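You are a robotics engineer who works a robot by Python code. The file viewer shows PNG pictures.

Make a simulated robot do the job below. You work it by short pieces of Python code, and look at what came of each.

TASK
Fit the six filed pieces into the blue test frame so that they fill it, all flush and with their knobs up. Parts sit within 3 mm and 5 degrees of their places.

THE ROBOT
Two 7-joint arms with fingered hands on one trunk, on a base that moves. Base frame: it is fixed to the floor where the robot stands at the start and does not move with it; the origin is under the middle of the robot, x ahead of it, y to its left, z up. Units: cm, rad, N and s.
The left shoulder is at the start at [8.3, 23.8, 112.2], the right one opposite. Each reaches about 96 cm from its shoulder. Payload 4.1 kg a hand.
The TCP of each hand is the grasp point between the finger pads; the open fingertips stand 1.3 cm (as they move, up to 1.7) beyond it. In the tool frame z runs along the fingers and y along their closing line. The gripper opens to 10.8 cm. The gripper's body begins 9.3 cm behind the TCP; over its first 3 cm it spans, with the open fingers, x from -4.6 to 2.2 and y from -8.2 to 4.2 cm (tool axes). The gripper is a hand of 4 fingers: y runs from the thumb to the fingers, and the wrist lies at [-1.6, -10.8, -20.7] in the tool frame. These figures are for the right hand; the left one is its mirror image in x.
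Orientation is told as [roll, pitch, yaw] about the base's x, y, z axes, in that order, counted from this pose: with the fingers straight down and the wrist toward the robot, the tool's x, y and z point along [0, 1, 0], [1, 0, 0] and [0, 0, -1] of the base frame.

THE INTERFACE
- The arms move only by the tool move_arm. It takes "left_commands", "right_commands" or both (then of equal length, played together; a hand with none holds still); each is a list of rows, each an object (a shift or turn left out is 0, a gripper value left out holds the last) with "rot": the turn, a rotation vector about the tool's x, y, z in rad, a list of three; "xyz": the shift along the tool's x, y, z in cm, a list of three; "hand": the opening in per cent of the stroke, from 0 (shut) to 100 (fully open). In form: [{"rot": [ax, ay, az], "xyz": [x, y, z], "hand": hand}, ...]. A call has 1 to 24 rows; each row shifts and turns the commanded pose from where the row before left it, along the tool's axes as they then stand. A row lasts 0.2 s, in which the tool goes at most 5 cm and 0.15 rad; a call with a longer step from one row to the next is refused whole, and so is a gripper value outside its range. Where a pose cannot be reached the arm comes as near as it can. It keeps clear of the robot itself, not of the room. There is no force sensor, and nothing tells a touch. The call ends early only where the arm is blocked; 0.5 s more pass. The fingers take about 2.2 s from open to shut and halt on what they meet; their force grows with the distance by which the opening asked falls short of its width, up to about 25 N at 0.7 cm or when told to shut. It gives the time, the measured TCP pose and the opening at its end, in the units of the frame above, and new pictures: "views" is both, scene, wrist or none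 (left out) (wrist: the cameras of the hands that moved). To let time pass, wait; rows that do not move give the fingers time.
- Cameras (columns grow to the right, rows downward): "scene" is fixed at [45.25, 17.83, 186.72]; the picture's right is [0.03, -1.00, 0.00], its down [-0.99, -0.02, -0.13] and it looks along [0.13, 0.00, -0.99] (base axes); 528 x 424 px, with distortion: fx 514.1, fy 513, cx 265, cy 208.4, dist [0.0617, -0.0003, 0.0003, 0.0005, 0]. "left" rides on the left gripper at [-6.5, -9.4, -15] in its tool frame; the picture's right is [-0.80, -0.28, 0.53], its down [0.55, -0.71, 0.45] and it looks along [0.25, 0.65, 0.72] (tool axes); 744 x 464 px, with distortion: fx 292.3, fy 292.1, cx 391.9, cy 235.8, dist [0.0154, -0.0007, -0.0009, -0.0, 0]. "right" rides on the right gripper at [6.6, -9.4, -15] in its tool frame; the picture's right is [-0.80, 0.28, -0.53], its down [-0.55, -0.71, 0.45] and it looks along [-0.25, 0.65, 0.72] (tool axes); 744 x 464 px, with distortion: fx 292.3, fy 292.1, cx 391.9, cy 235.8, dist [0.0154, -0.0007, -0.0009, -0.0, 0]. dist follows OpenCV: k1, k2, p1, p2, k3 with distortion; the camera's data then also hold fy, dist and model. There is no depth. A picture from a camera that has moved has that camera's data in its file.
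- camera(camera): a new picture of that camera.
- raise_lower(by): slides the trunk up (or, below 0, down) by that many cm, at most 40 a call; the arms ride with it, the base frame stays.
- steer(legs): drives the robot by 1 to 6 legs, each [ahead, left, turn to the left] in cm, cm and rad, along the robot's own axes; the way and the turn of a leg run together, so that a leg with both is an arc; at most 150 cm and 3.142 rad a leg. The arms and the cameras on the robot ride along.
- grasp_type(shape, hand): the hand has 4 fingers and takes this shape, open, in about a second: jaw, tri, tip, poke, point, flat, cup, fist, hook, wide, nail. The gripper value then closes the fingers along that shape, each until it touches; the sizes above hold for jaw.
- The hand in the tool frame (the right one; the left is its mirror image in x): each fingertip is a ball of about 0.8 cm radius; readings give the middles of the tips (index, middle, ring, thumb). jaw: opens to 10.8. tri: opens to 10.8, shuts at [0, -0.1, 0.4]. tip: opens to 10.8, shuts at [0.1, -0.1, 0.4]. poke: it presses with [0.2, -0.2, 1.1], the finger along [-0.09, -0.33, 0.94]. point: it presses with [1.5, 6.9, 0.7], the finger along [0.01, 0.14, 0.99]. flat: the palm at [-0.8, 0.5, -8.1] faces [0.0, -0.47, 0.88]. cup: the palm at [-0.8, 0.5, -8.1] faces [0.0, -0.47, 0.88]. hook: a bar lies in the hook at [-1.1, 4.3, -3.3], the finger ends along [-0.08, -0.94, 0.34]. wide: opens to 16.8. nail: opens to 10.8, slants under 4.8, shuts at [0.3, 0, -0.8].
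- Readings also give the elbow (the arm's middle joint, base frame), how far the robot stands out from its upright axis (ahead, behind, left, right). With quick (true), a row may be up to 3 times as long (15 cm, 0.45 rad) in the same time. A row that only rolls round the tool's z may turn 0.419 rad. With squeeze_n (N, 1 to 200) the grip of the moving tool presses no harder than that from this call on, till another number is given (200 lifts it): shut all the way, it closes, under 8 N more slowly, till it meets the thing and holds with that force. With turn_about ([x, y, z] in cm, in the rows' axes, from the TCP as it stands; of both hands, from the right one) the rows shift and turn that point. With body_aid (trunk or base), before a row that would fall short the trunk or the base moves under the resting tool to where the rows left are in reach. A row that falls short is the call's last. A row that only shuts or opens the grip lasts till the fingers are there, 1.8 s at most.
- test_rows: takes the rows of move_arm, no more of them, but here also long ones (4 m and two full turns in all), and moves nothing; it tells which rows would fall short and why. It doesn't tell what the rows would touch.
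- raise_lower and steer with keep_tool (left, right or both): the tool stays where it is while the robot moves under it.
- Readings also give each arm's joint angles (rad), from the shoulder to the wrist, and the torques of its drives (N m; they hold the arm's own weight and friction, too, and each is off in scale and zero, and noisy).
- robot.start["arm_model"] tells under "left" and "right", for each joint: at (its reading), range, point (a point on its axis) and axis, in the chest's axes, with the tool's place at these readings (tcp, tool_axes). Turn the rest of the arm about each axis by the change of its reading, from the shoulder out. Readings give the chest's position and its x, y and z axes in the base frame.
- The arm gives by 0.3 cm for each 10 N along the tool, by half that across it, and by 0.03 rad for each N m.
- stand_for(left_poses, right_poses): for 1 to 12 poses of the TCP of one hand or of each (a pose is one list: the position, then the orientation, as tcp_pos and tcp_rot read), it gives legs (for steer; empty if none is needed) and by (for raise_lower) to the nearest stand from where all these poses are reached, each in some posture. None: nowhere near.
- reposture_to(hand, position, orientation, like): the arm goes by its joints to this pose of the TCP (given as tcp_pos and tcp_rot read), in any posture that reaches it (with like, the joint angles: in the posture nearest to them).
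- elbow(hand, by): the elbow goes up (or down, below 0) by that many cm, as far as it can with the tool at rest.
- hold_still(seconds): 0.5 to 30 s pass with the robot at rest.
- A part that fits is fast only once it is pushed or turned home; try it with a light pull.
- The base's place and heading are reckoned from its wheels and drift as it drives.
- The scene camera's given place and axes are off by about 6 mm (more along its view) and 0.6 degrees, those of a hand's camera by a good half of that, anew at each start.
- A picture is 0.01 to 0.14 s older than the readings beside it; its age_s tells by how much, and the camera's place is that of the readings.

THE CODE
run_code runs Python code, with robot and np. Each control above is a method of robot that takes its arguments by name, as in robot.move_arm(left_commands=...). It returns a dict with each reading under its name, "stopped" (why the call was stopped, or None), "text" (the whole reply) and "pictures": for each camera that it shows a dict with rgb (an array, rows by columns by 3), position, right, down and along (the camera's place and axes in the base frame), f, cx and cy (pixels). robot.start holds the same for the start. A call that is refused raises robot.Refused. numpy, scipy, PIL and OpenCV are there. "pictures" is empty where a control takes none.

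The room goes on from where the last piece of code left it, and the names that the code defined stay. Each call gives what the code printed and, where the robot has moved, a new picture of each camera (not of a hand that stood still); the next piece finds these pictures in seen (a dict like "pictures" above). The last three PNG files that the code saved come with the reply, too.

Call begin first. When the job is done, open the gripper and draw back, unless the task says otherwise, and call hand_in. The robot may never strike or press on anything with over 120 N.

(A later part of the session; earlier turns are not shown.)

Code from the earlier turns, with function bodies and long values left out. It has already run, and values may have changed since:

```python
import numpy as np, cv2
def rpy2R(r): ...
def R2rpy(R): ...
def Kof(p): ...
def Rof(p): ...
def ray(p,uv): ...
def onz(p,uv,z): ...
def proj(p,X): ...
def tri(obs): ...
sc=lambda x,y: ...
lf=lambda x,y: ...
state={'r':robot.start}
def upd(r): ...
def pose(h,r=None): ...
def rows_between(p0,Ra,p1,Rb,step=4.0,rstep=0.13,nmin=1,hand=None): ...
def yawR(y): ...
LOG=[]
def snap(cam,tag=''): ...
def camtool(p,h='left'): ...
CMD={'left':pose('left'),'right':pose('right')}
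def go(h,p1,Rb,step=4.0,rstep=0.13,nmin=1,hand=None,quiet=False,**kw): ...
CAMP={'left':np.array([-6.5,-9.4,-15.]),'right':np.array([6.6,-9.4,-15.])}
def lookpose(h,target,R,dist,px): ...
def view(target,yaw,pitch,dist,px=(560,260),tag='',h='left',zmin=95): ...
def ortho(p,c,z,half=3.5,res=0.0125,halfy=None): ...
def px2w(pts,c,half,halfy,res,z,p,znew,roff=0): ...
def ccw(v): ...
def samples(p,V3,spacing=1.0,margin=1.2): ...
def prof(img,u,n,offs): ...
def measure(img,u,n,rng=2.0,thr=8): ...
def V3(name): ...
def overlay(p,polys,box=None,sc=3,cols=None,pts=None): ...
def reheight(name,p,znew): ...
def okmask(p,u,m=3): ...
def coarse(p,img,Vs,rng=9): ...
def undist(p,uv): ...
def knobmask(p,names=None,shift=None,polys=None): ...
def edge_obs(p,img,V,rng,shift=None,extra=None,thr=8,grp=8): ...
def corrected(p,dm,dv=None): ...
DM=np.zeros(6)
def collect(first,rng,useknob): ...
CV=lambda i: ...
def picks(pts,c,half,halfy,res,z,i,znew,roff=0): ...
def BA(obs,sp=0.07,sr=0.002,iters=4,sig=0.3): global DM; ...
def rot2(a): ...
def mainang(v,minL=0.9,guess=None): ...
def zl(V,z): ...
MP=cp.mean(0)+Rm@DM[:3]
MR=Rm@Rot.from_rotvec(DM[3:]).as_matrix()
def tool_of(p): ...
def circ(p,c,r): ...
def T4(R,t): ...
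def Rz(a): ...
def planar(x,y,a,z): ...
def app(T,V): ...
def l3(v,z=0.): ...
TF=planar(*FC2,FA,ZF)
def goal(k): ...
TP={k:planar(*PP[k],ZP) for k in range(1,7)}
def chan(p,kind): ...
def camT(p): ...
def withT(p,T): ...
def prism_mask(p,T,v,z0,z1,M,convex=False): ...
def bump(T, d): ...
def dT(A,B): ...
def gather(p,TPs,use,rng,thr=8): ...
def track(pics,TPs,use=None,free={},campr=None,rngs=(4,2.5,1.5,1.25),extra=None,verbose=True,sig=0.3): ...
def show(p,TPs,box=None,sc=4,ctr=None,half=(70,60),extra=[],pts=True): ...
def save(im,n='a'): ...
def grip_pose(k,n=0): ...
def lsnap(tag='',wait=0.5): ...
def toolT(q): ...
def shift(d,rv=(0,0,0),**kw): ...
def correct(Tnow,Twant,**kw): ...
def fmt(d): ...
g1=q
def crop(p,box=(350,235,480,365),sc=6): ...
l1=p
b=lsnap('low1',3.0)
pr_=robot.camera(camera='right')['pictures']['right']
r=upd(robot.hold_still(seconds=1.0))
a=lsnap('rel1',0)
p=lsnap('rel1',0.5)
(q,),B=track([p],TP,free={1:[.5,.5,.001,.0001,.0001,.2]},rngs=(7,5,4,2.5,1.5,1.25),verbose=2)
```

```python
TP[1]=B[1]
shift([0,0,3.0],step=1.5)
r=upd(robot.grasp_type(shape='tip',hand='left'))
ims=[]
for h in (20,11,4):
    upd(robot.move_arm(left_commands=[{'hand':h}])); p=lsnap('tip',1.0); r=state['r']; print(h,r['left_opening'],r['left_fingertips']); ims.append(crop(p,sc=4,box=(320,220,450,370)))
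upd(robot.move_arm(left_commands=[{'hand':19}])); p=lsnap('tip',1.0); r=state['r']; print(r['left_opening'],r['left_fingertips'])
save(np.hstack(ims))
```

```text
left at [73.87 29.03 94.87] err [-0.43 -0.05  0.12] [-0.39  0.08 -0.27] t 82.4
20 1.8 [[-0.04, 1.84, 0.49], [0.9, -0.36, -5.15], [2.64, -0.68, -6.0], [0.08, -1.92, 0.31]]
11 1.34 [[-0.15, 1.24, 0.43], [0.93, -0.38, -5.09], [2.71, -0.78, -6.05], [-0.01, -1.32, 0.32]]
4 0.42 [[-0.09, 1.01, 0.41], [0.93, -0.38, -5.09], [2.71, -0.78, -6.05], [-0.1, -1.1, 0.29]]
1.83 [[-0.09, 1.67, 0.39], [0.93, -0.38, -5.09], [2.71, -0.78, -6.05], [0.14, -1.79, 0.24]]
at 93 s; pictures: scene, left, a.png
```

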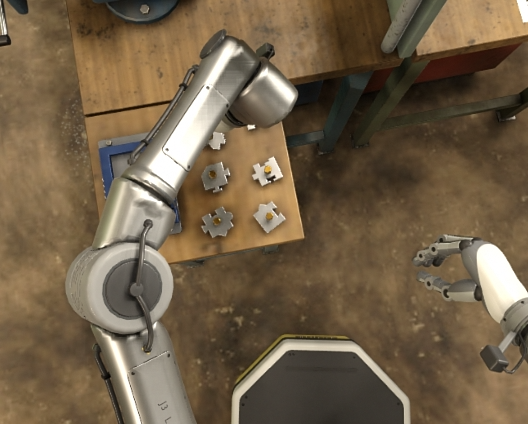

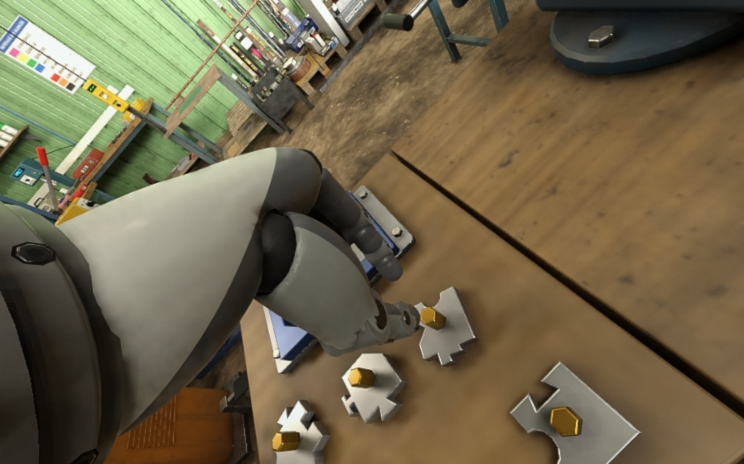

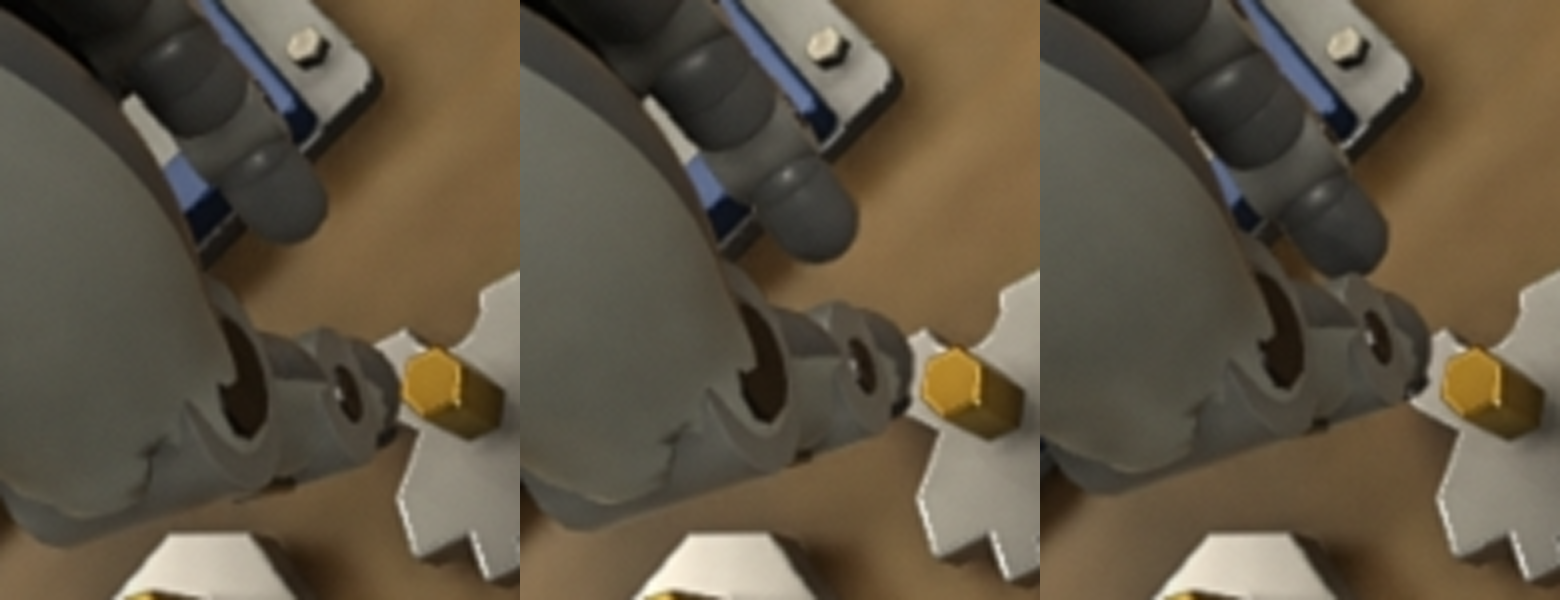

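```python
KT=np.array([-0.04,-0.05,1.72])
HM=np.zeros((464,744),np.uint8)
cv2.fillPoly(HM,[np.array([(0,190),(60,205),(270,140),(320,148),(372,205),(398,252),(408,272),(402,286),(385,288),(380,296),(405,296),(421,306),(424,326),(408,342),(385,345),(345,360),(325,360),(255,312),(135,440),(125,464),(0,464)])],1)
def others(k): return ['f']+[j for j in TP if j!=k]
def approach(k,n=0,hs=(3.0,1.4,0.6,0.0),refit=True):
    global q
    for j,h in enumerate(hs):
        pg,Rg=grip_pose(k,n); Tg=T4(Rg,pg)
        if j==0: go('left',pg+[0,0,h]+OFF,Rg,step=2,quiet=True)
        else: correct(toolT(q),bump(Tg,np.r_[0,0,h,0,0,0]),step=0.5,quiet=True)
        p=lsnap(f'pre{k}')
        if j==0 and refit:
            (q,),B=track([p],TP,free={k:[.05,.05,.001,.0001,.0001,.01]},verbose=1); print('piece moved',fmt(dT(B[k],TP[k]))); TP[k]=B[k]
        else: (q,),_=track([p],TP,verbose=0)
        print(h,fmt(dT(toolT(q),Tg)))
    return Tg
OFF=np.array([0.3,0.05,-0.2])
Tg=approach(1)
a=show(q,TP,ctr=TP[1][:3,3],sc=5)
save(a)
```

```text
fit [0:f n9 0.40] [0:1 n22 0.19] [0:2 n39 0.15] [0:3 n24 0.19] [0:5 n16 0.14]
piece moved [0.02 0.13 0.  ] mm [ 0.    0.   -0.28] deg
3.0 [ 1.43 -0.94 29.18] mm [-0.22 -0.12 -0.2 ] deg
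1.4 [-0.36  0.31 14.2 ] mm [-0.25 -0.17  0.08] deg
0.6 [ 0.06 -0.01  5.56] mm [ 0.3  -0.12  0.08] deg
0.0 [-0.61 -0.67 -0.11] mm [-0.2   0.42  0.08] deg
at 98 s; pictures: scene, left, a.png
```

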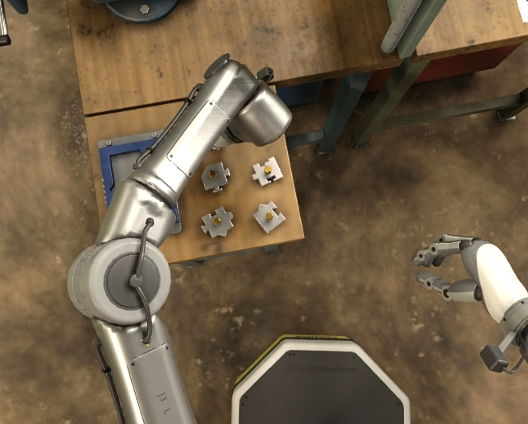

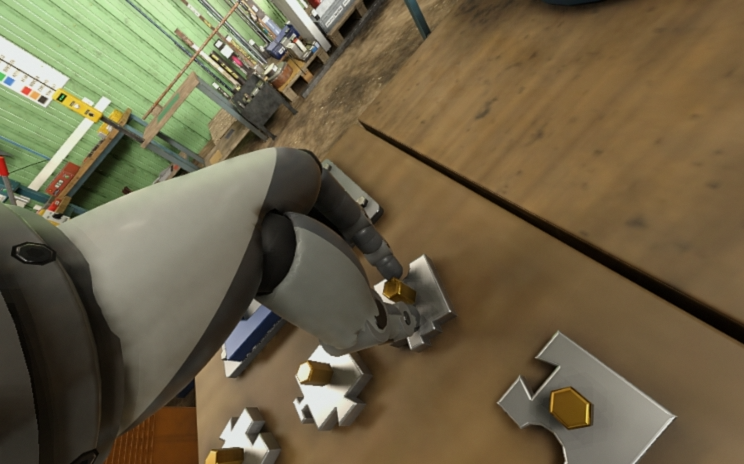

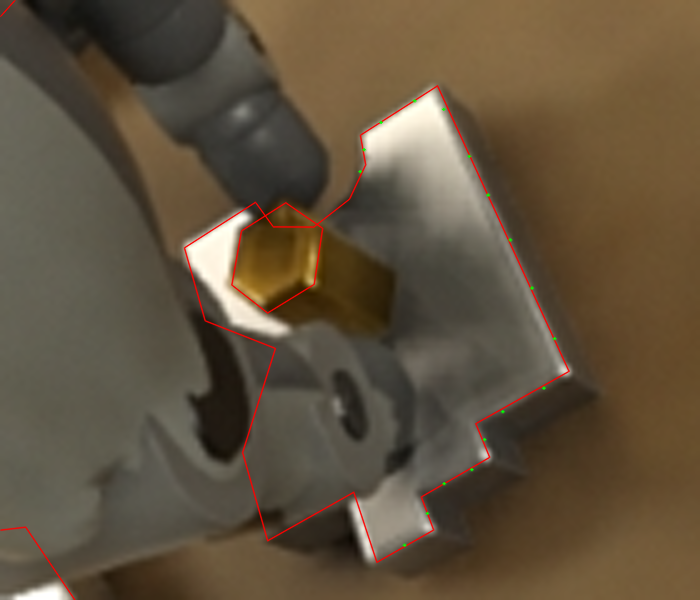

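```python
q0=q
r=upd(robot.move_arm(left_commands=[{'hand':0}],squeeze_n=10))
a=lsnap('grip1',1.0); r=state['r']; print(r['left_opening'],r['left_fingertips'])
shift([0,0,1.2],step=0.4)
b=lsnap('grip1',1.0); r=state['r']; print(r['left_opening'],r['left_fingertips'])
c=lsnap('grip1',3.0); r=state['r']; print(r['left_opening'],r['left_fingertips'])
save(np.vstack([np.hstack([crop(q0,sc=4),crop(a,sc=4)]),np.hstack([crop(b,sc=4),crop(c,sc=4)])]))
```

```text
1.12 [[-0.05, 1.23, 0.46], [0.89, -0.21, -6.4], [2.74, -0.35, -7.1], [0.03, -1.31, 0.25]]
left at [73.43 29.27 90.06] err [-0.2  -0.13  0.24] [-0.39  0.2   0.03] t 102.7
1.11 [[-0.05, 1.23, 0.46], [0.89, -0.21, -6.4], [2.74, -0.35, -7.1], [0.03, -1.31, 0.25]]
1.2 [[-0.05, 1.23, 0.46], [0.89, -0.21, -6.4], [2.74, -0.35, -7.1], [0.03, -1.31, 0.25]]
at 107 s; pictures: scene, left, a.png
```

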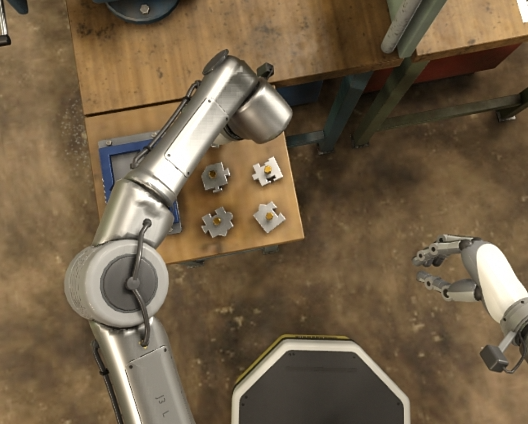

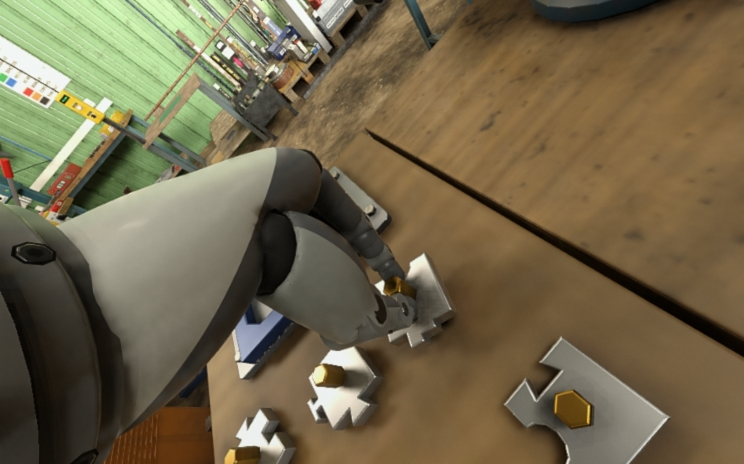

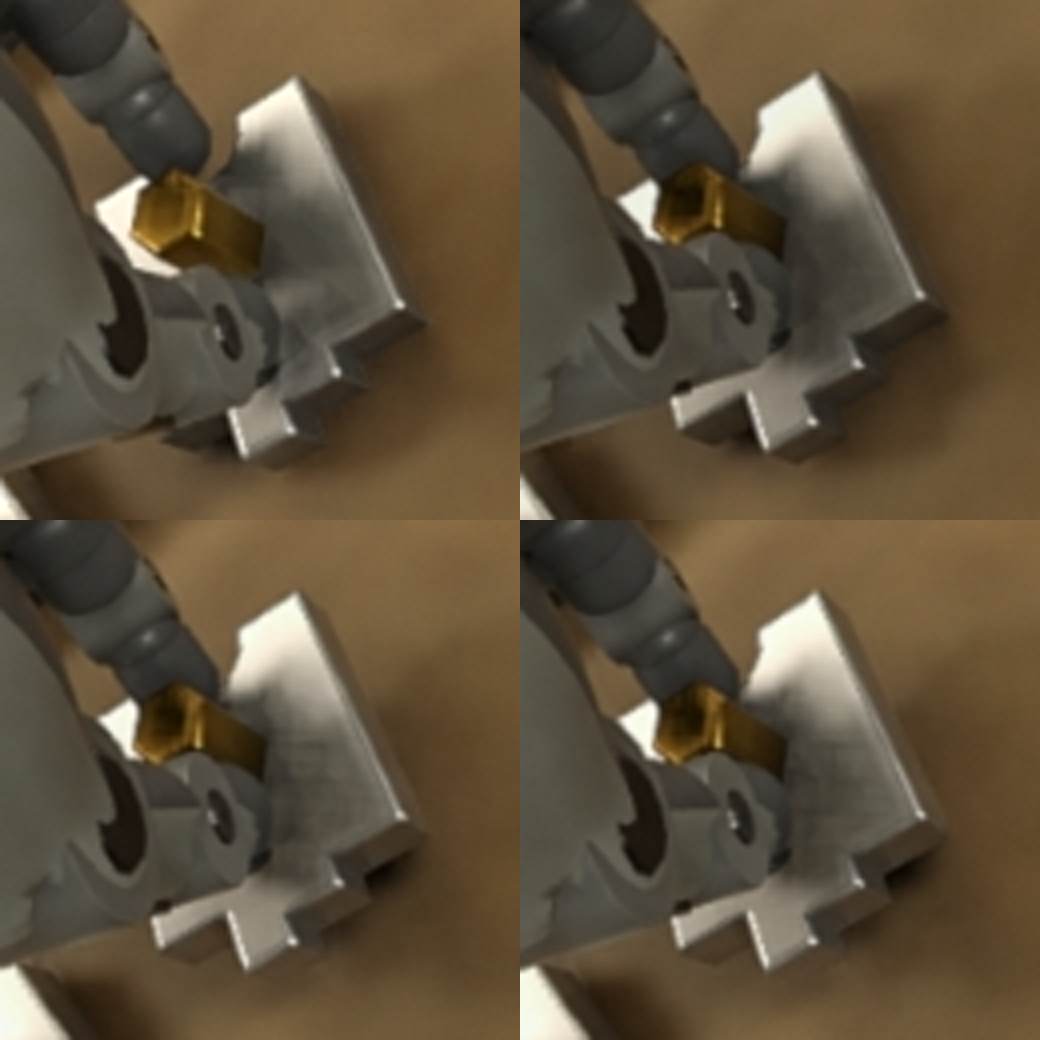

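```python
HMO=HM.copy()
HMC=np.zeros((464,744),np.uint8)
cv2.fillPoly(HMC,[np.array([(0,190),(60,205),(270,140),(320,148),(366,212),(392,250),(408,274),(406,290),(419,300),(422,312),(417,328),(392,338),(350,350),(325,350),(255,305),(135,440),(125,464),(0,464)])],1)
HM=HMC
a['mask']=HM;c['mask']=HM
(qa,),B=track([a],TP,free={1:[.1,.1,.001,.0001,.0001,.03]},verbose=2)
TP[1]=B[1]; INH=np.linalg.inv(toolT(qa))@TP[1]; print(INH.round(3))
def held_fit(pics,k,campr=None,pri=[.1,.1,.03,.02,.02,.03],verbose=1,rngs=(3,2,1.5,1.25)):
    # first the left camera from the fixed things, then all together
    T=dict(TP); T[k]=toolT(pics[0])@INH
    (q0,),_=track(pics[:1],T,use=others(k),verbose=0)
    T[k]=toolT(q0)@INH
    def extra(C,B):
        Tt=C[0]@np.linalg.inv(T4(MR,MP)); return dT(B[k],Tt@INH)/np.array(pri)
    out,B=track([q0]+pics[1:],T,free={k:[1,1,1,.2,.2,.2]},extra=extra,campr=[(0.1,0.003)]+(campr or [(0.15,0.004)]*(len(pics)-1)),verbose=verbose,rngs=rngs)
    return out,B
(qc,),B=held_fit([c],1,verbose=2); print('in-hand change',fmt(dT(B[1],toolT(qc)@INH)))
save(np.hstack([show(qa,TP,ctr=TP[1][:3,3],sc=5),show(qc,B,ctr=B[1][:3,3],sc=5)]))
shift([0,0,5],step=1.5)
def tool_for(Tp): return Tp@np.linalg.inv(INH)
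Tt=tool_for(bump(goal(1),np.r_[0,0,5.5,0,0,0]))
r=go('left',Tt[:3,3]+OFF,Tt[:3,:3],step=2.5,rstep=0.1); print(r['left_joint angles'],r['left_elbow'])
r=shift([0,0,-2.5],step=1)
p=lsnap('hover1'); (q,),B=held_fit([p],1,verbose=2); print('in-hand change',fmt(dT(B[1],toolT(q)@INH))); print('to goal',fmt(dT(B[1],goal(1))))
save(show(q,B,box=(330,180,744,464),sc=3),'b')
```

```text
fit [0:f n5 0.29] [0:1 n22 0.52] [0:2 n43 0.21] [0:3 n22 0.25] [0:5 n15 0.10]
 cam 0 [ 0.035 -0.046  0.201 -0.002 -0.003  0.001] sd [0.017 0.03  0.015 0.002 0.001 0.   ]
 piece 1 [ 0.019  0.076 -0.    -0.     0.    -0.006] sd [0.014 0.012 0.001 0.    0.    0.006]
[[-0.007  1.     0.008 -0.15 ]
 [ 1.     0.007 -0.007  0.12 ]
 [-0.007  0.008 -1.     1.696]
 [ 0.     0.     0.     1.   ]]
fit [0:f n10 0.30] [0:1 n22 0.34] [0:2 n41 0.19] [0:3 n24 0.23] [0:5 n17 0.16]
 cam 0 [-0.     0.012  0.007 -0.001 -0.     0.   ] sd [0.02  0.033 0.017 0.002 0.001 0.   ]
 piece 1 [ 0.017  0.014  0.001 -0.     0.033  0.005] sd [0.016 0.02  0.032 0.009 0.014 0.007]
in-hand change [0.17 0.13 0.01] mm [0.03 1.89 0.29] deg
left at [73.35 29.23 95.19] err [-0.28 -0.17  0.37] [-0.39  0.2   0.03] t 108.0
left at [68.08 41.44 94.94] err [-0.37 -0.06  0.16] [-0.42  0.05  0.07] t 112.0
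[1.742, 1.419, -1.878, 1.545, -1.667, 0.801, -2.34] [28.18, 54.09, 126.25]
left at [68.21 41.27 92.2 ] err [-0.24 -0.23 -0.08] [-0.42  0.05  0.07] t 113.2
fit [0:f n33 0.30] [0:1 n19 0.12] [0:2 n28 0.23] [0:3 n49 0.26]
 cam 0 [-0.003  0.002 -0.003 -0.    -0.     0.   ] sd [0.024 0.024 0.013 0.001 0.001 0.001]
 piece 1 [ 0.001 -0.085 -0.004  0.016  0.005  0.001] sd [0.019 0.016 0.031 0.013 0.01  0.005]
in-hand change [ 0.02 -0.85 -0.02] mm [0.9  0.3  0.05] deg
to goal [ 0.36 -1.83 27.62] mm [0.3  0.36 0.2 ] deg
at 114 s; pictures: scene, left, a.png, b.png
```

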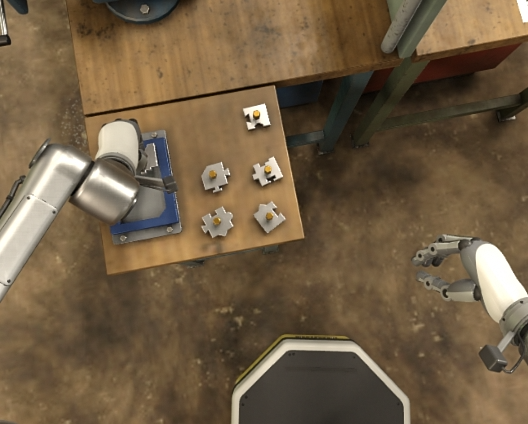

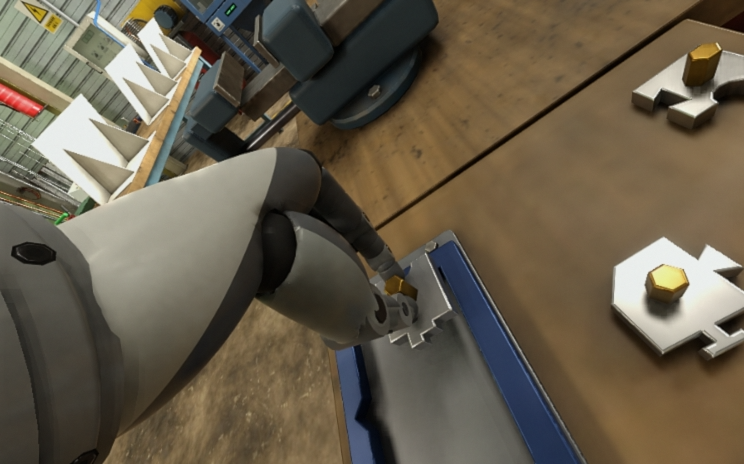

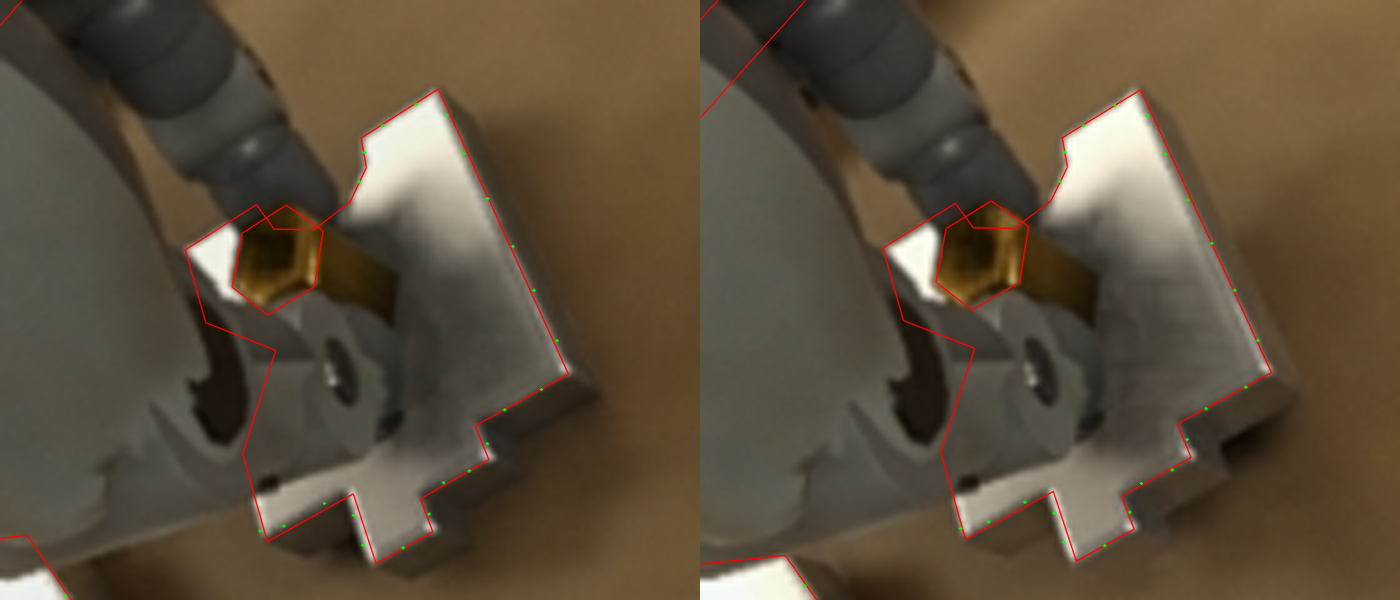

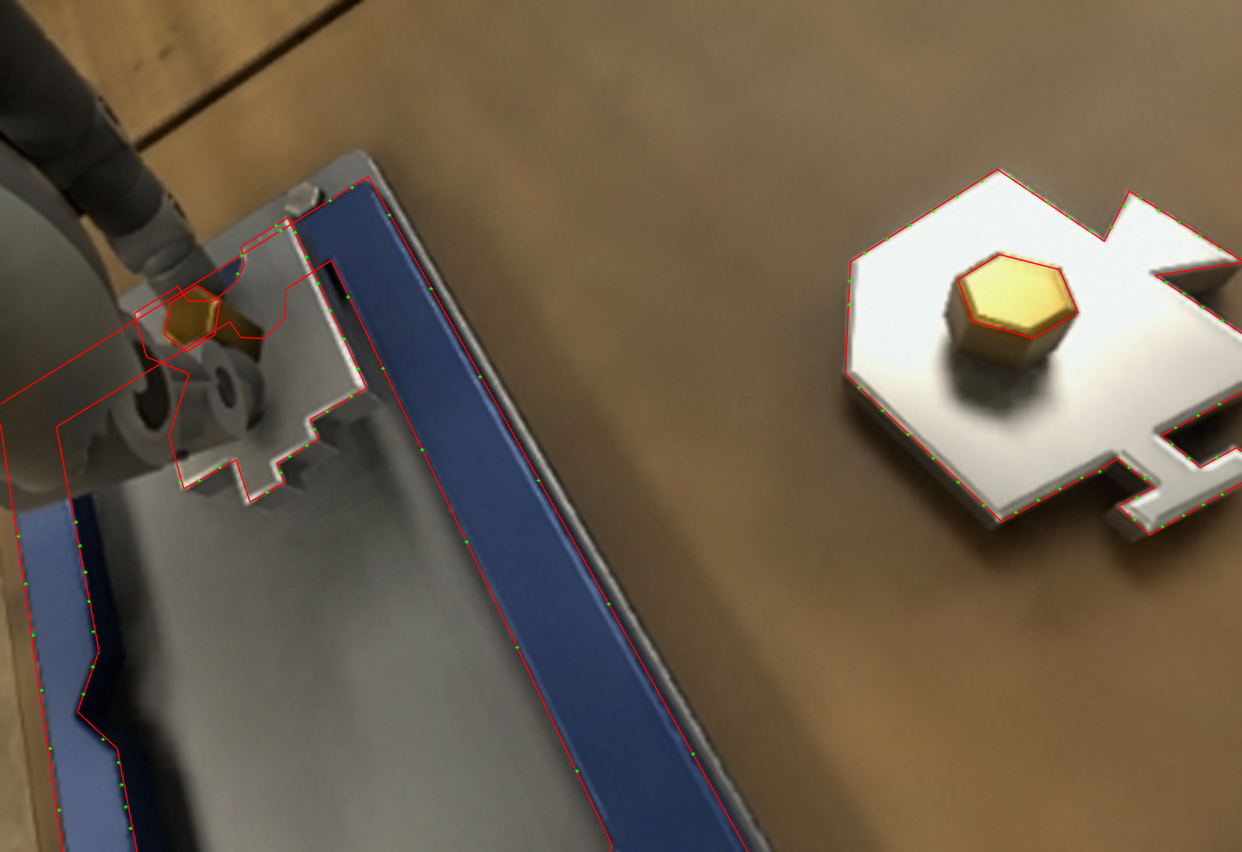

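```python
h1=p
save(np.hstack([crop(c,box=(370,245,465,355),sc=8),crop(h1,box=(370,245,465,355),sc=8)]))
for rpy,px,dist in [((30,0,0),(190,250),27),((25,0,-20),(190,250),27),((30,10,0),(170,220),26)]:
    R=rpy2R(np.radians(rpy)); pr=lookpose('right',goal(1)[:3,3],R,dist,px)
    print(rpy,pr.round(1),'cam',(pr+R@CAMP['right']).round(1),'wrist',(pr+R@[-1.6,-10.8,-20.7]).round(1), robot.test_rows(right_commands=rows_between(*CMD['right'],pr,R,step=100,rstep=3))['text'][:80])
print('left cam',q['position'])
```

```text
(30, 0, 0) [68.4 25.5 89.7] cam [ 59.   23.7 106. ] wrist [ 57.6  13.8 106.8] every row is in reach
right fingertips at the last pose, as now bent (base frame
(25, 0, -20) [63.  26.7 91.1] cam [ 54.1  29.6 107.5] wrist [ 49.4  20.8 109.2] every row is in reach
right fingertips at the last pose, as now bent (base frame
(30, 10, 0) [67.8 24.8 87.2] cam [ 61.4  23.1 104.9] wrist [ 60.1  13.1 106. ] every row is in reach
right fingertips at the last pose, as now bent (base frame
left cam [ 60.54977816  33.0775757  107.01554348]
at 114 s; pictures: scene, a.png
```

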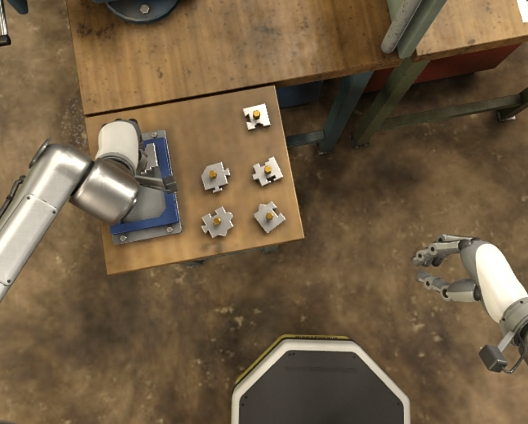

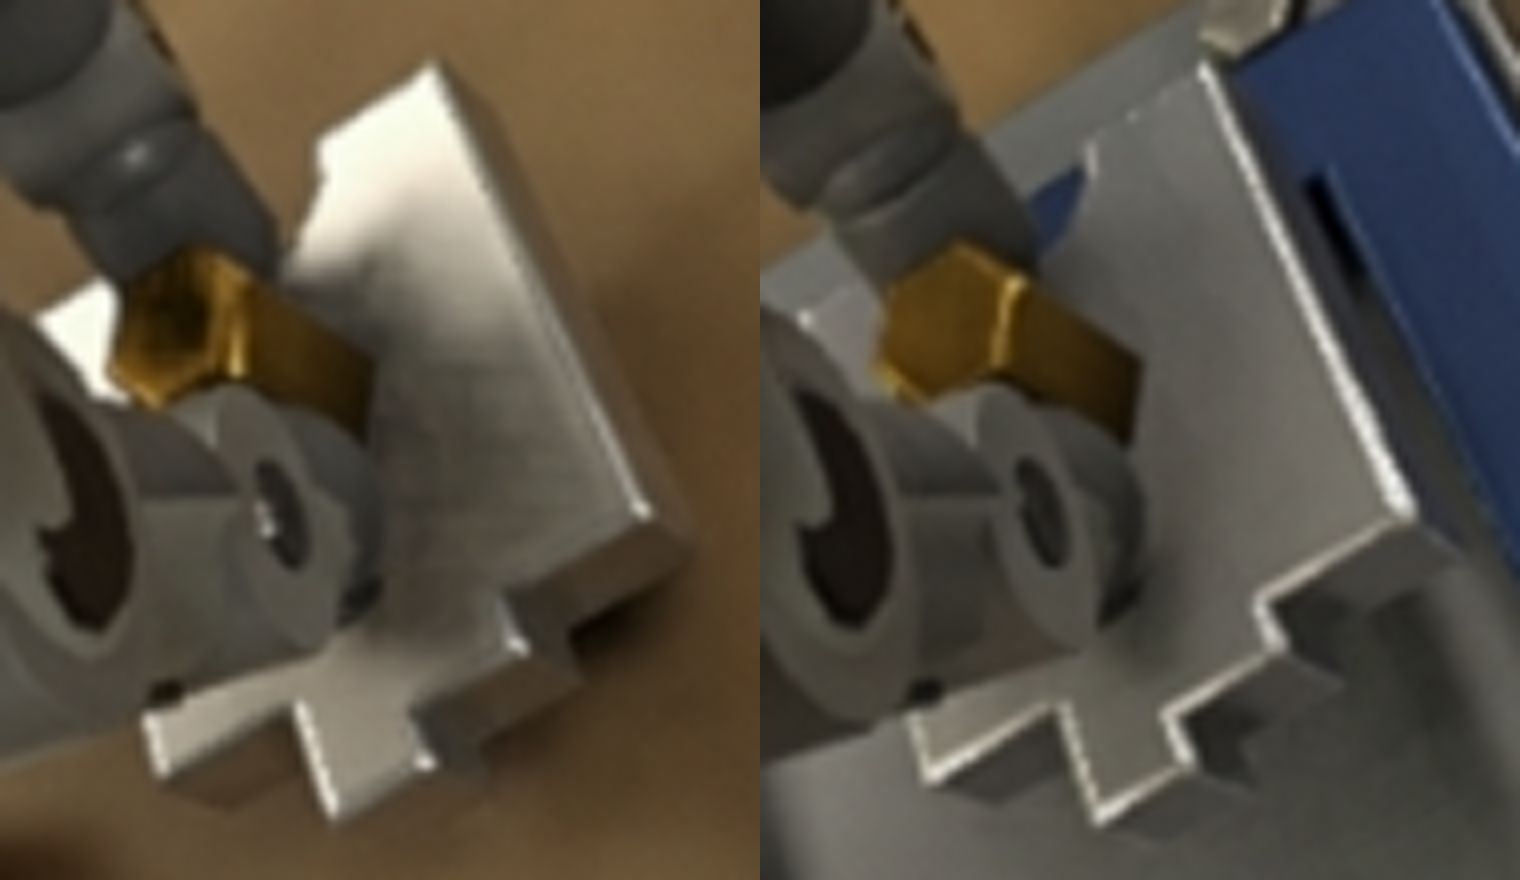

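```python
HIST=[]
def measure_held(k,upd_inh=True,wait=0.5,verbose=0,pri=[.08,.08,.03,.015,.015,.02]):
    global q,B,INH
    p=lsnap(f'held{k}',wait); (q,),B=held_fit([p],k,verbose=verbose,pri=pri)
    ch=dT(B[k],toolT(q)@INH); e=dT(B[k],goal(k)); Rf=TF[:3,:3]
    ef=np.r_[Rf.T@e[:3],Rf.T@e[3:]]
    Tc=T4(CMD['left'][1],CMD['left'][0]); te=dT(toolT(q),Tc)
    HIST.append((k,Tc,toolT(q),B[k],state['r']['left_joint angles']))
    print('piece vs place',fmt(ef),'| slip',fmt(np.r_[Rf.T@ch[:3],Rf.T@ch[3:]]),'| tool-cmd',np.round(Rf.T@te[:3]*10,1))
    return ef
def fshift(d,rv=(0,0,0),k=None,**kw):
    # shift (cm) and turn (rad, about the held piece's middle) in the frame's axes
    Rf=TF[:3,:3]; d=Rf@np.array(d,float); rv=Rf@np.array(rv,float)
    arm=-(CMD['left'][1]@INH[:3,3]); d=d+np.cross(rv,arm)
    return shift(d,rv,quiet=True,**kw)
def aim(ef,want,tilt=0.0,yaw=1.0,**kw):
    return fshift(np.array(want)-ef[:3],[-tilt*ef[3],-tilt*ef[4],-yaw*ef[5]],**kw)
ef=measure_held(1)
INH=np.linalg.inv(toolT(q))@B[1]
for h in (2.1,1.6,1.25):
    aim(ef,[-0.12,0.07,h],step=0.4); ef=measure_held(1)
save(show(q,B,ctr=B[1][:3,3],sc=7))
```

```text
piece vs place [ 2.000e-02 -1.890e+00  2.767e+01] mm [0.06 0.   0.14] deg | slip [-0.05 -0.9  -0.02] mm [ 0.63 -0.15 -0.02] deg | tool-cmd [-2.9 -0.7 -0.3]
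piece vs place [-1.02  1.55 21.39] mm [ 0.35 -0.67 -0.05] deg | slip [-0.07 -0.06  0.07] mm [ 0.28 -0.66 -0.16] deg | tool-cmd [-2.7  0.2 -0. ]
piece vs place [-1.6  1.1 16.4] mm [ 0.35 -0.37 -0.04] deg | slip [-0.04 -0.12  0.05] mm [ 0.26 -0.36 -0.14] deg | tool-cmd [-3.1  0.7  0.4]
piece vs place [-1.57 -0.09 13.49] mm [ 0.34 -0.24 -0.1 ] deg | slip [-0.05 -0.17  0.05] mm [ 0.22 -0.25 -0.23] deg | tool-cmd [-3.5 -0.1  1.4]
at 118 s; pictures: scene, left, a.png
```

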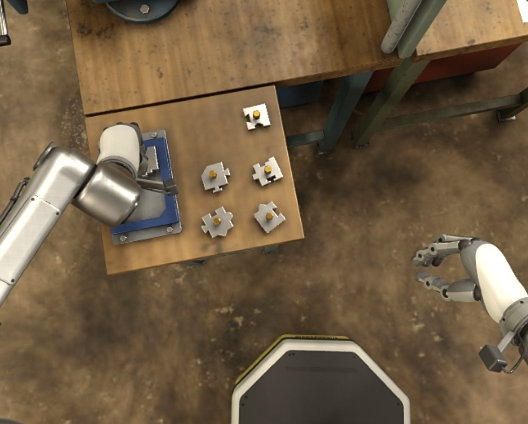

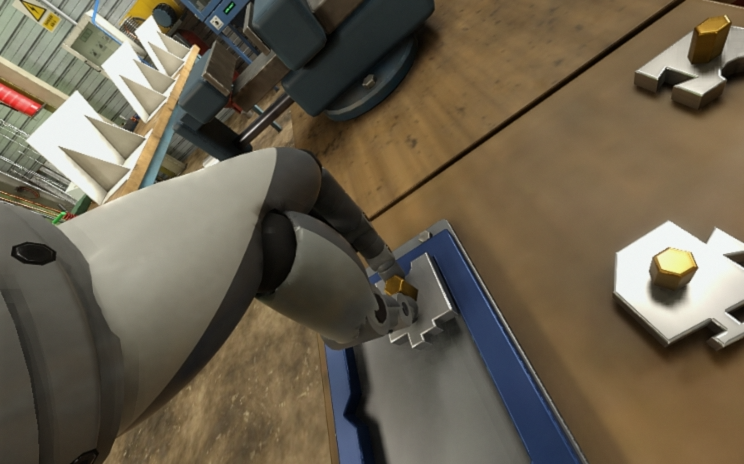

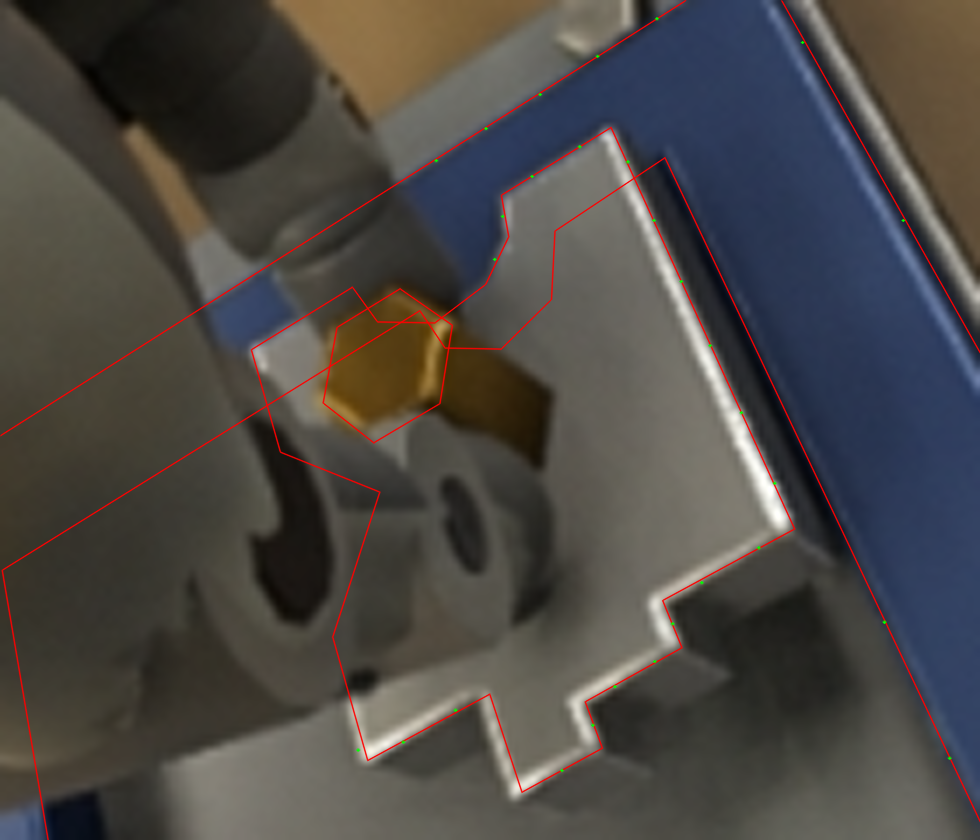

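```python
np.set_printoptions(suppress=True)
ef=measure_held(1,wait=1.0)
for d in [(0,0,0),(0,.05,0),(0,.05,0),(0,.05,0),(0,-.05,0),(0,-.05,0),(0,-.05,0),(.05,0,0),(.05,0,0),(.05,0,0),(-.05,0,0),(-.05,0,0),(-.05,0,0)]:
    fshift(d); print(d,end=' '); ef=measure_held(1)
```

```text
piece vs place [-1.51 -0.13 13.5 ] mm [ 0.39 -0.31 -0.17] deg | slip [-0.06 -0.2   0.05] mm [ 0.28 -0.32 -0.27] deg | tool-cmd [-3.4 -0.1  1.4]
(0, 0, 0) piece vs place [-1.53 -0.13 13.4 ] mm [ 0.39 -0.18 -0.15] deg | slip [-0.05 -0.22  0.04] mm [ 0.29 -0.18 -0.26] deg | tool-cmd [-3.4 -0.1  1.3]
(0, 0.05, 0) piece vs place [-1.05  0.61 12.26] mm [ 0.35 -0.1  -0.23] deg | slip [-0.07 -0.26  0.04] mm [ 0.3  -0.09 -0.29] deg | tool-cmd [-2.9  0.2  0.2]
(0, 0.05, 0) piece vs place [-0.98  0.58 12.13] mm [ 0.33 -0.15 -0.34] deg | slip [-0.09 -0.29  0.04] mm [ 0.32 -0.17 -0.37] deg | tool-cmd [-2.8 -0.2  0.1]
(0, 0.05, 0) piece vs place [-0.67  1.43 11.81] mm [ 0.36 -0.72 -0.45] deg | slip [-0.2  -0.33  0.05] mm [ 0.43 -0.74 -0.5 ] deg | tool-cmd [-2.4  0.2 -0.3]
(0, -0.05, 0) piece vs place [-0.71  1.39 11.99] mm [ 0.47 -0.19 -0.36] deg | slip [-0.14 -0.34  0.02] mm [ 0.45 -0.17 -0.45] deg | tool-cmd [-2.5  0.6 -0.1]
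(0, -0.05, 0) piece vs place [-0.66  1.36 11.85] mm [ 0.37 -0.11 -0.44] deg | slip [-0.14 -0.38  0.03] mm [ 0.4 -0.1 -0.5] deg | tool-cmd [-2.5  1.1 -0.2]
(0, -0.05, 0) piece vs place [-0.61  1.3  11.87] mm [ 0.38 -0.13 -0.45] deg | slip [-0.14 -0.43  0.03] mm [ 0.4  -0.13 -0.51] deg | tool-cmd [-2.4  1.6 -0.2]
(0.05, 0, 0) piece vs place [-0.76  0.09 12.23] mm [ 0.46 -0.16 -0.46] deg | slip [-0.14 -0.47  0.02] mm [ 0.38 -0.16 -0.57] deg | tool-cmd [-3.1  0.4  0.2]
(0.05, 0, 0) piece vs place [-0.67  0.1  11.94] mm [ 0.37 -0.1  -0.56] deg | slip [-0.18 -0.5   0.02] mm [ 0.37 -0.16 -0.64] deg | tool-cmd [-3.4  0.5 -0.1]
(0.05, 0, 0) piece vs place [ 0.86  0.65 11.81] mm [ 0.36 -0.06 -0.65] deg | slip [-0.2  -0.55  0.02] mm [ 0.37 -0.11 -0.68] deg | tool-cmd [-2.4  1.1 -0.2]
(-0.05, 0, 0) piece vs place [-0.02  2.05 12.44] mm [ 0.58 -0.33 -2.53] deg | slip [-0.58 -0.   -0.01] mm [ 0.59 -0.29 -2.61] deg | tool-cmd [-2.4  1.9  0.4]
(-0.05, 0, 0) piece vs place [-0.81  1.56 12.56] mm [ 0.63  0.16 -2.54] deg | slip [-0.39 -0.   -0.03] mm [ 0.7   0.15 -2.61] deg | tool-cmd [-2.9  1.5  0.6]
(-0.05, 0, 0) piece vs place [-0.89  1.21 12.64] mm [ 0.64  0.31 -2.56] deg | slip [-0.45 -0.31 -0.07] mm [ 0.69  0.32 -2.64] deg | tool-cmd [-2.4  1.4  0.7]
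at 135 s; pictures: scene
```

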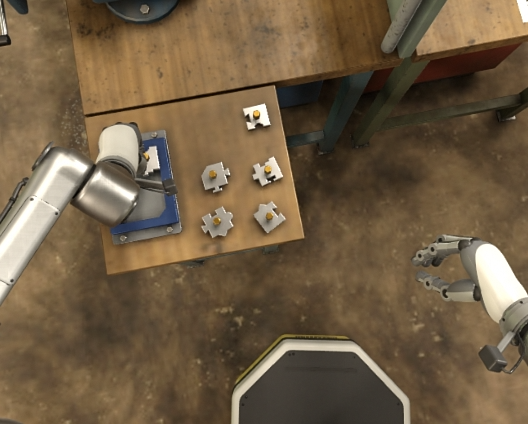

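```python
print(state['r']['left_opening'],state['r']['left_fingertips'])
INH=np.linalg.inv(toolT(q))@B[1]
aim(ef,[-0.13,0.08,1.2]); ef=measure_held(1)
a=show(q,B,ctr=B[1][:3,3],sc=5)
if abs(ef[5])<0.03 and ef[0]<0 and ef[1]>-0.01:
    aim(ef,[-0.12,0.08,0.6],step=0.2); ef=measure_held(1)
print(state['r']['left_opening'],state['r']['left_fingertips'])
save(np.hstack([a,show(q,B,ctr=B[1][:3,3],sc=5)]))
```

```text
1.01 [[-0.1, 1.02, 0.47], [0.89, -0.21, -6.4], [2.74, -0.35, -7.1], [-0.09, -1.14, 0.17]]
piece vs place [-1.55  2.22 11.86] mm [ 1.39 -0.08 -1.43] deg | slip [-0.17 -0.03  0.01] mm [ 0.25 -0.26 -1.2 ] deg | tool-cmd [-2.5  2.7  0.5]
piece vs place [-1.05  1.31  8.98] mm [ 1.2  -1.3   0.43] deg | slip [-0.21 -2.05 -0.04] mm [ 0.07 -1.39 -0.69] deg | tool-cmd [-2.3  5.2  3.6]
0.98 [[-0.14, 0.93, 0.31], [0.89, -0.21, -6.4], [2.74, -0.35, -7.1], [0.01, -1.17, 0.25]]
at 138 s; pictures: scene, left, a.png
```

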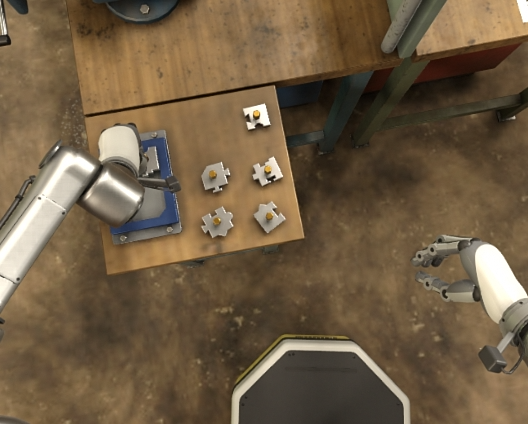

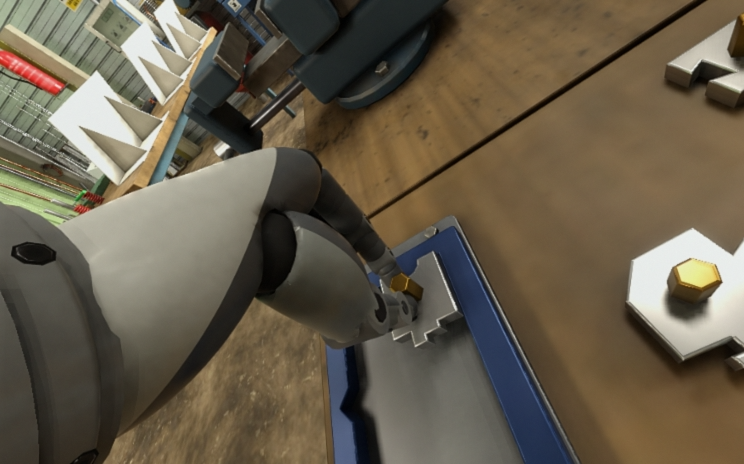

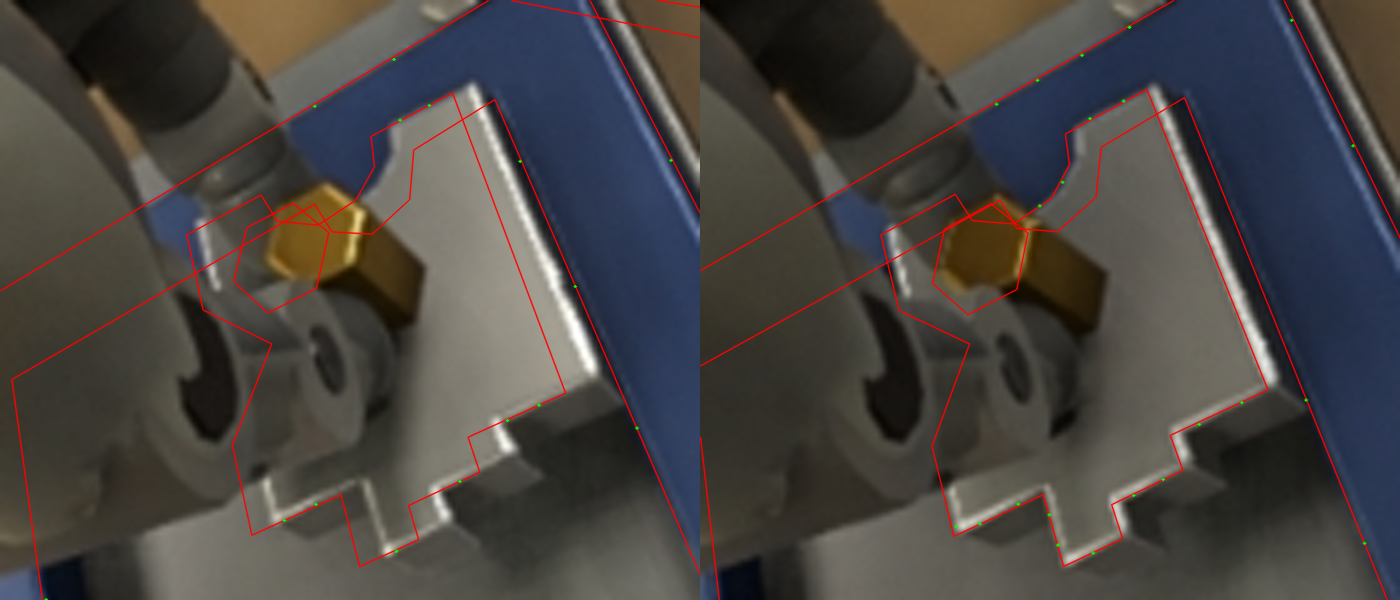

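```python
print(state['r']['text'])
print(CMD['left'][0],R2rpy(CMD['left'][1]))
INH0=INH.copy()
INH=np.linalg.inv(toolT(q))@B[1]
p=corrected(LOG[-1],DM); p['mask']=HM
(q,),B=held_fit([p],1,verbose=2,pri=[.3,.3,.1,.06,.06,.06],rngs=(4,3,2,1.5,1.25))
e=dT(B[1],goal(1)); print(fmt(np.r_[TF[:3,:3].T@e[:3],TF[:3,:3].T@e[3:]])); print((np.linalg.inv(toolT(q))@B[1]).round(3))
print(toolT(q)[:3,3],R2rpy(toolT(q)[:3,:3]))
save(show(q,B,ctr=B[1][:3,3],sc=7))
pr_=robot.camera(camera='right')['pictures']['right']
save(crop(pr_,box=(110,130,220,220),sc=9),'b')
```

```text
t: 138.0
left_tcp_pos: [68.01, 41.89, 90.49]
left_tcp_rot: [0.006, 0.007, 0.276]
left_opening: 0.98
left_shape: tip
left_fingertips: [[-0.14, 0.93, 0.31], [0.89, -0.21, -6.4], [2.74, -0.35, -7.1], [0.01, -1.17, 0.25]]
left_joint angles: [1.679, 1.379, -1.89, 1.553, -1.785, 0.773, -2.175]
left_joint torques: [18.61, -3.05, 9.62, 1.36, 2.0, -1.76, 0.38]
left_elbow: [30.08, 53.49, 125.03]
right_tcp_pos: [47.79, -6.14, 107.75]
right_tcp_rot: [0.523, -0.004, 0.001]
right_opening: 0.47
right_shape: jaw
right_fingertips: [[0.77, 1.13, 0.5], [-0.98, 1.0, 0.45], [-2.69, 1.16, 0.06], [0.1, -1.05, 0.29]]
right_joint angles: [1.208, 1.019, -0.536, 2.265, -1.866, 1.513, -1.56]
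right_joint torques: [13.87, 4.1, 7.41, -3.66, 0.5, -0.99, -0.39]
right_elbow: [37.93, -48.67, 112.52]
trunk travel left (down, up): [-62.5, 31.5]
robot x, y, heading: [-0.11, 0.05, 0.003]
stands out: [72.7, 28.9, 61.9, 56.7]
chest position: [0.37, 0.19, 111.68]
chest axes: [[1.0, 0.0001, -0.0028], [-0.0001, 1.0, -0.0016], [0.0028, 0.0016, 1.0]]
[68.33626672 41.42412113 90.03139635] [0.00803744 0.00656837 0.28261135]
fit [0:f n37 0.30] [0:1 n20 0.10] [0:2 n22 0.10] [0:3 n32 0.23]
 cam 0 [-0.014 -0.01   0.001  0.    -0.     0.001] sd [0.022 0.022 0.012 0.001 0.001 0.001]
 piece 1 [ 0.014 -0.169  0.062  0.021 -0.006 -0.001] sd [0.037 0.03  0.081 0.019 0.013 0.007]
[-1.14 -0.38  9.51] mm [ 2.25 -1.85  0.35] deg
[[-0.067  0.997 -0.032 -0.643]
 [ 0.997  0.066 -0.04   0.011]
 [-0.038 -0.035 -0.999  1.653]
 [ 0.     0.     0.     1.   ]]
[67.99980542 41.89092897 90.38655102] [0.0048009  0.00488407 0.27952476]
at 138 s; pictures: a.png, b.png
```

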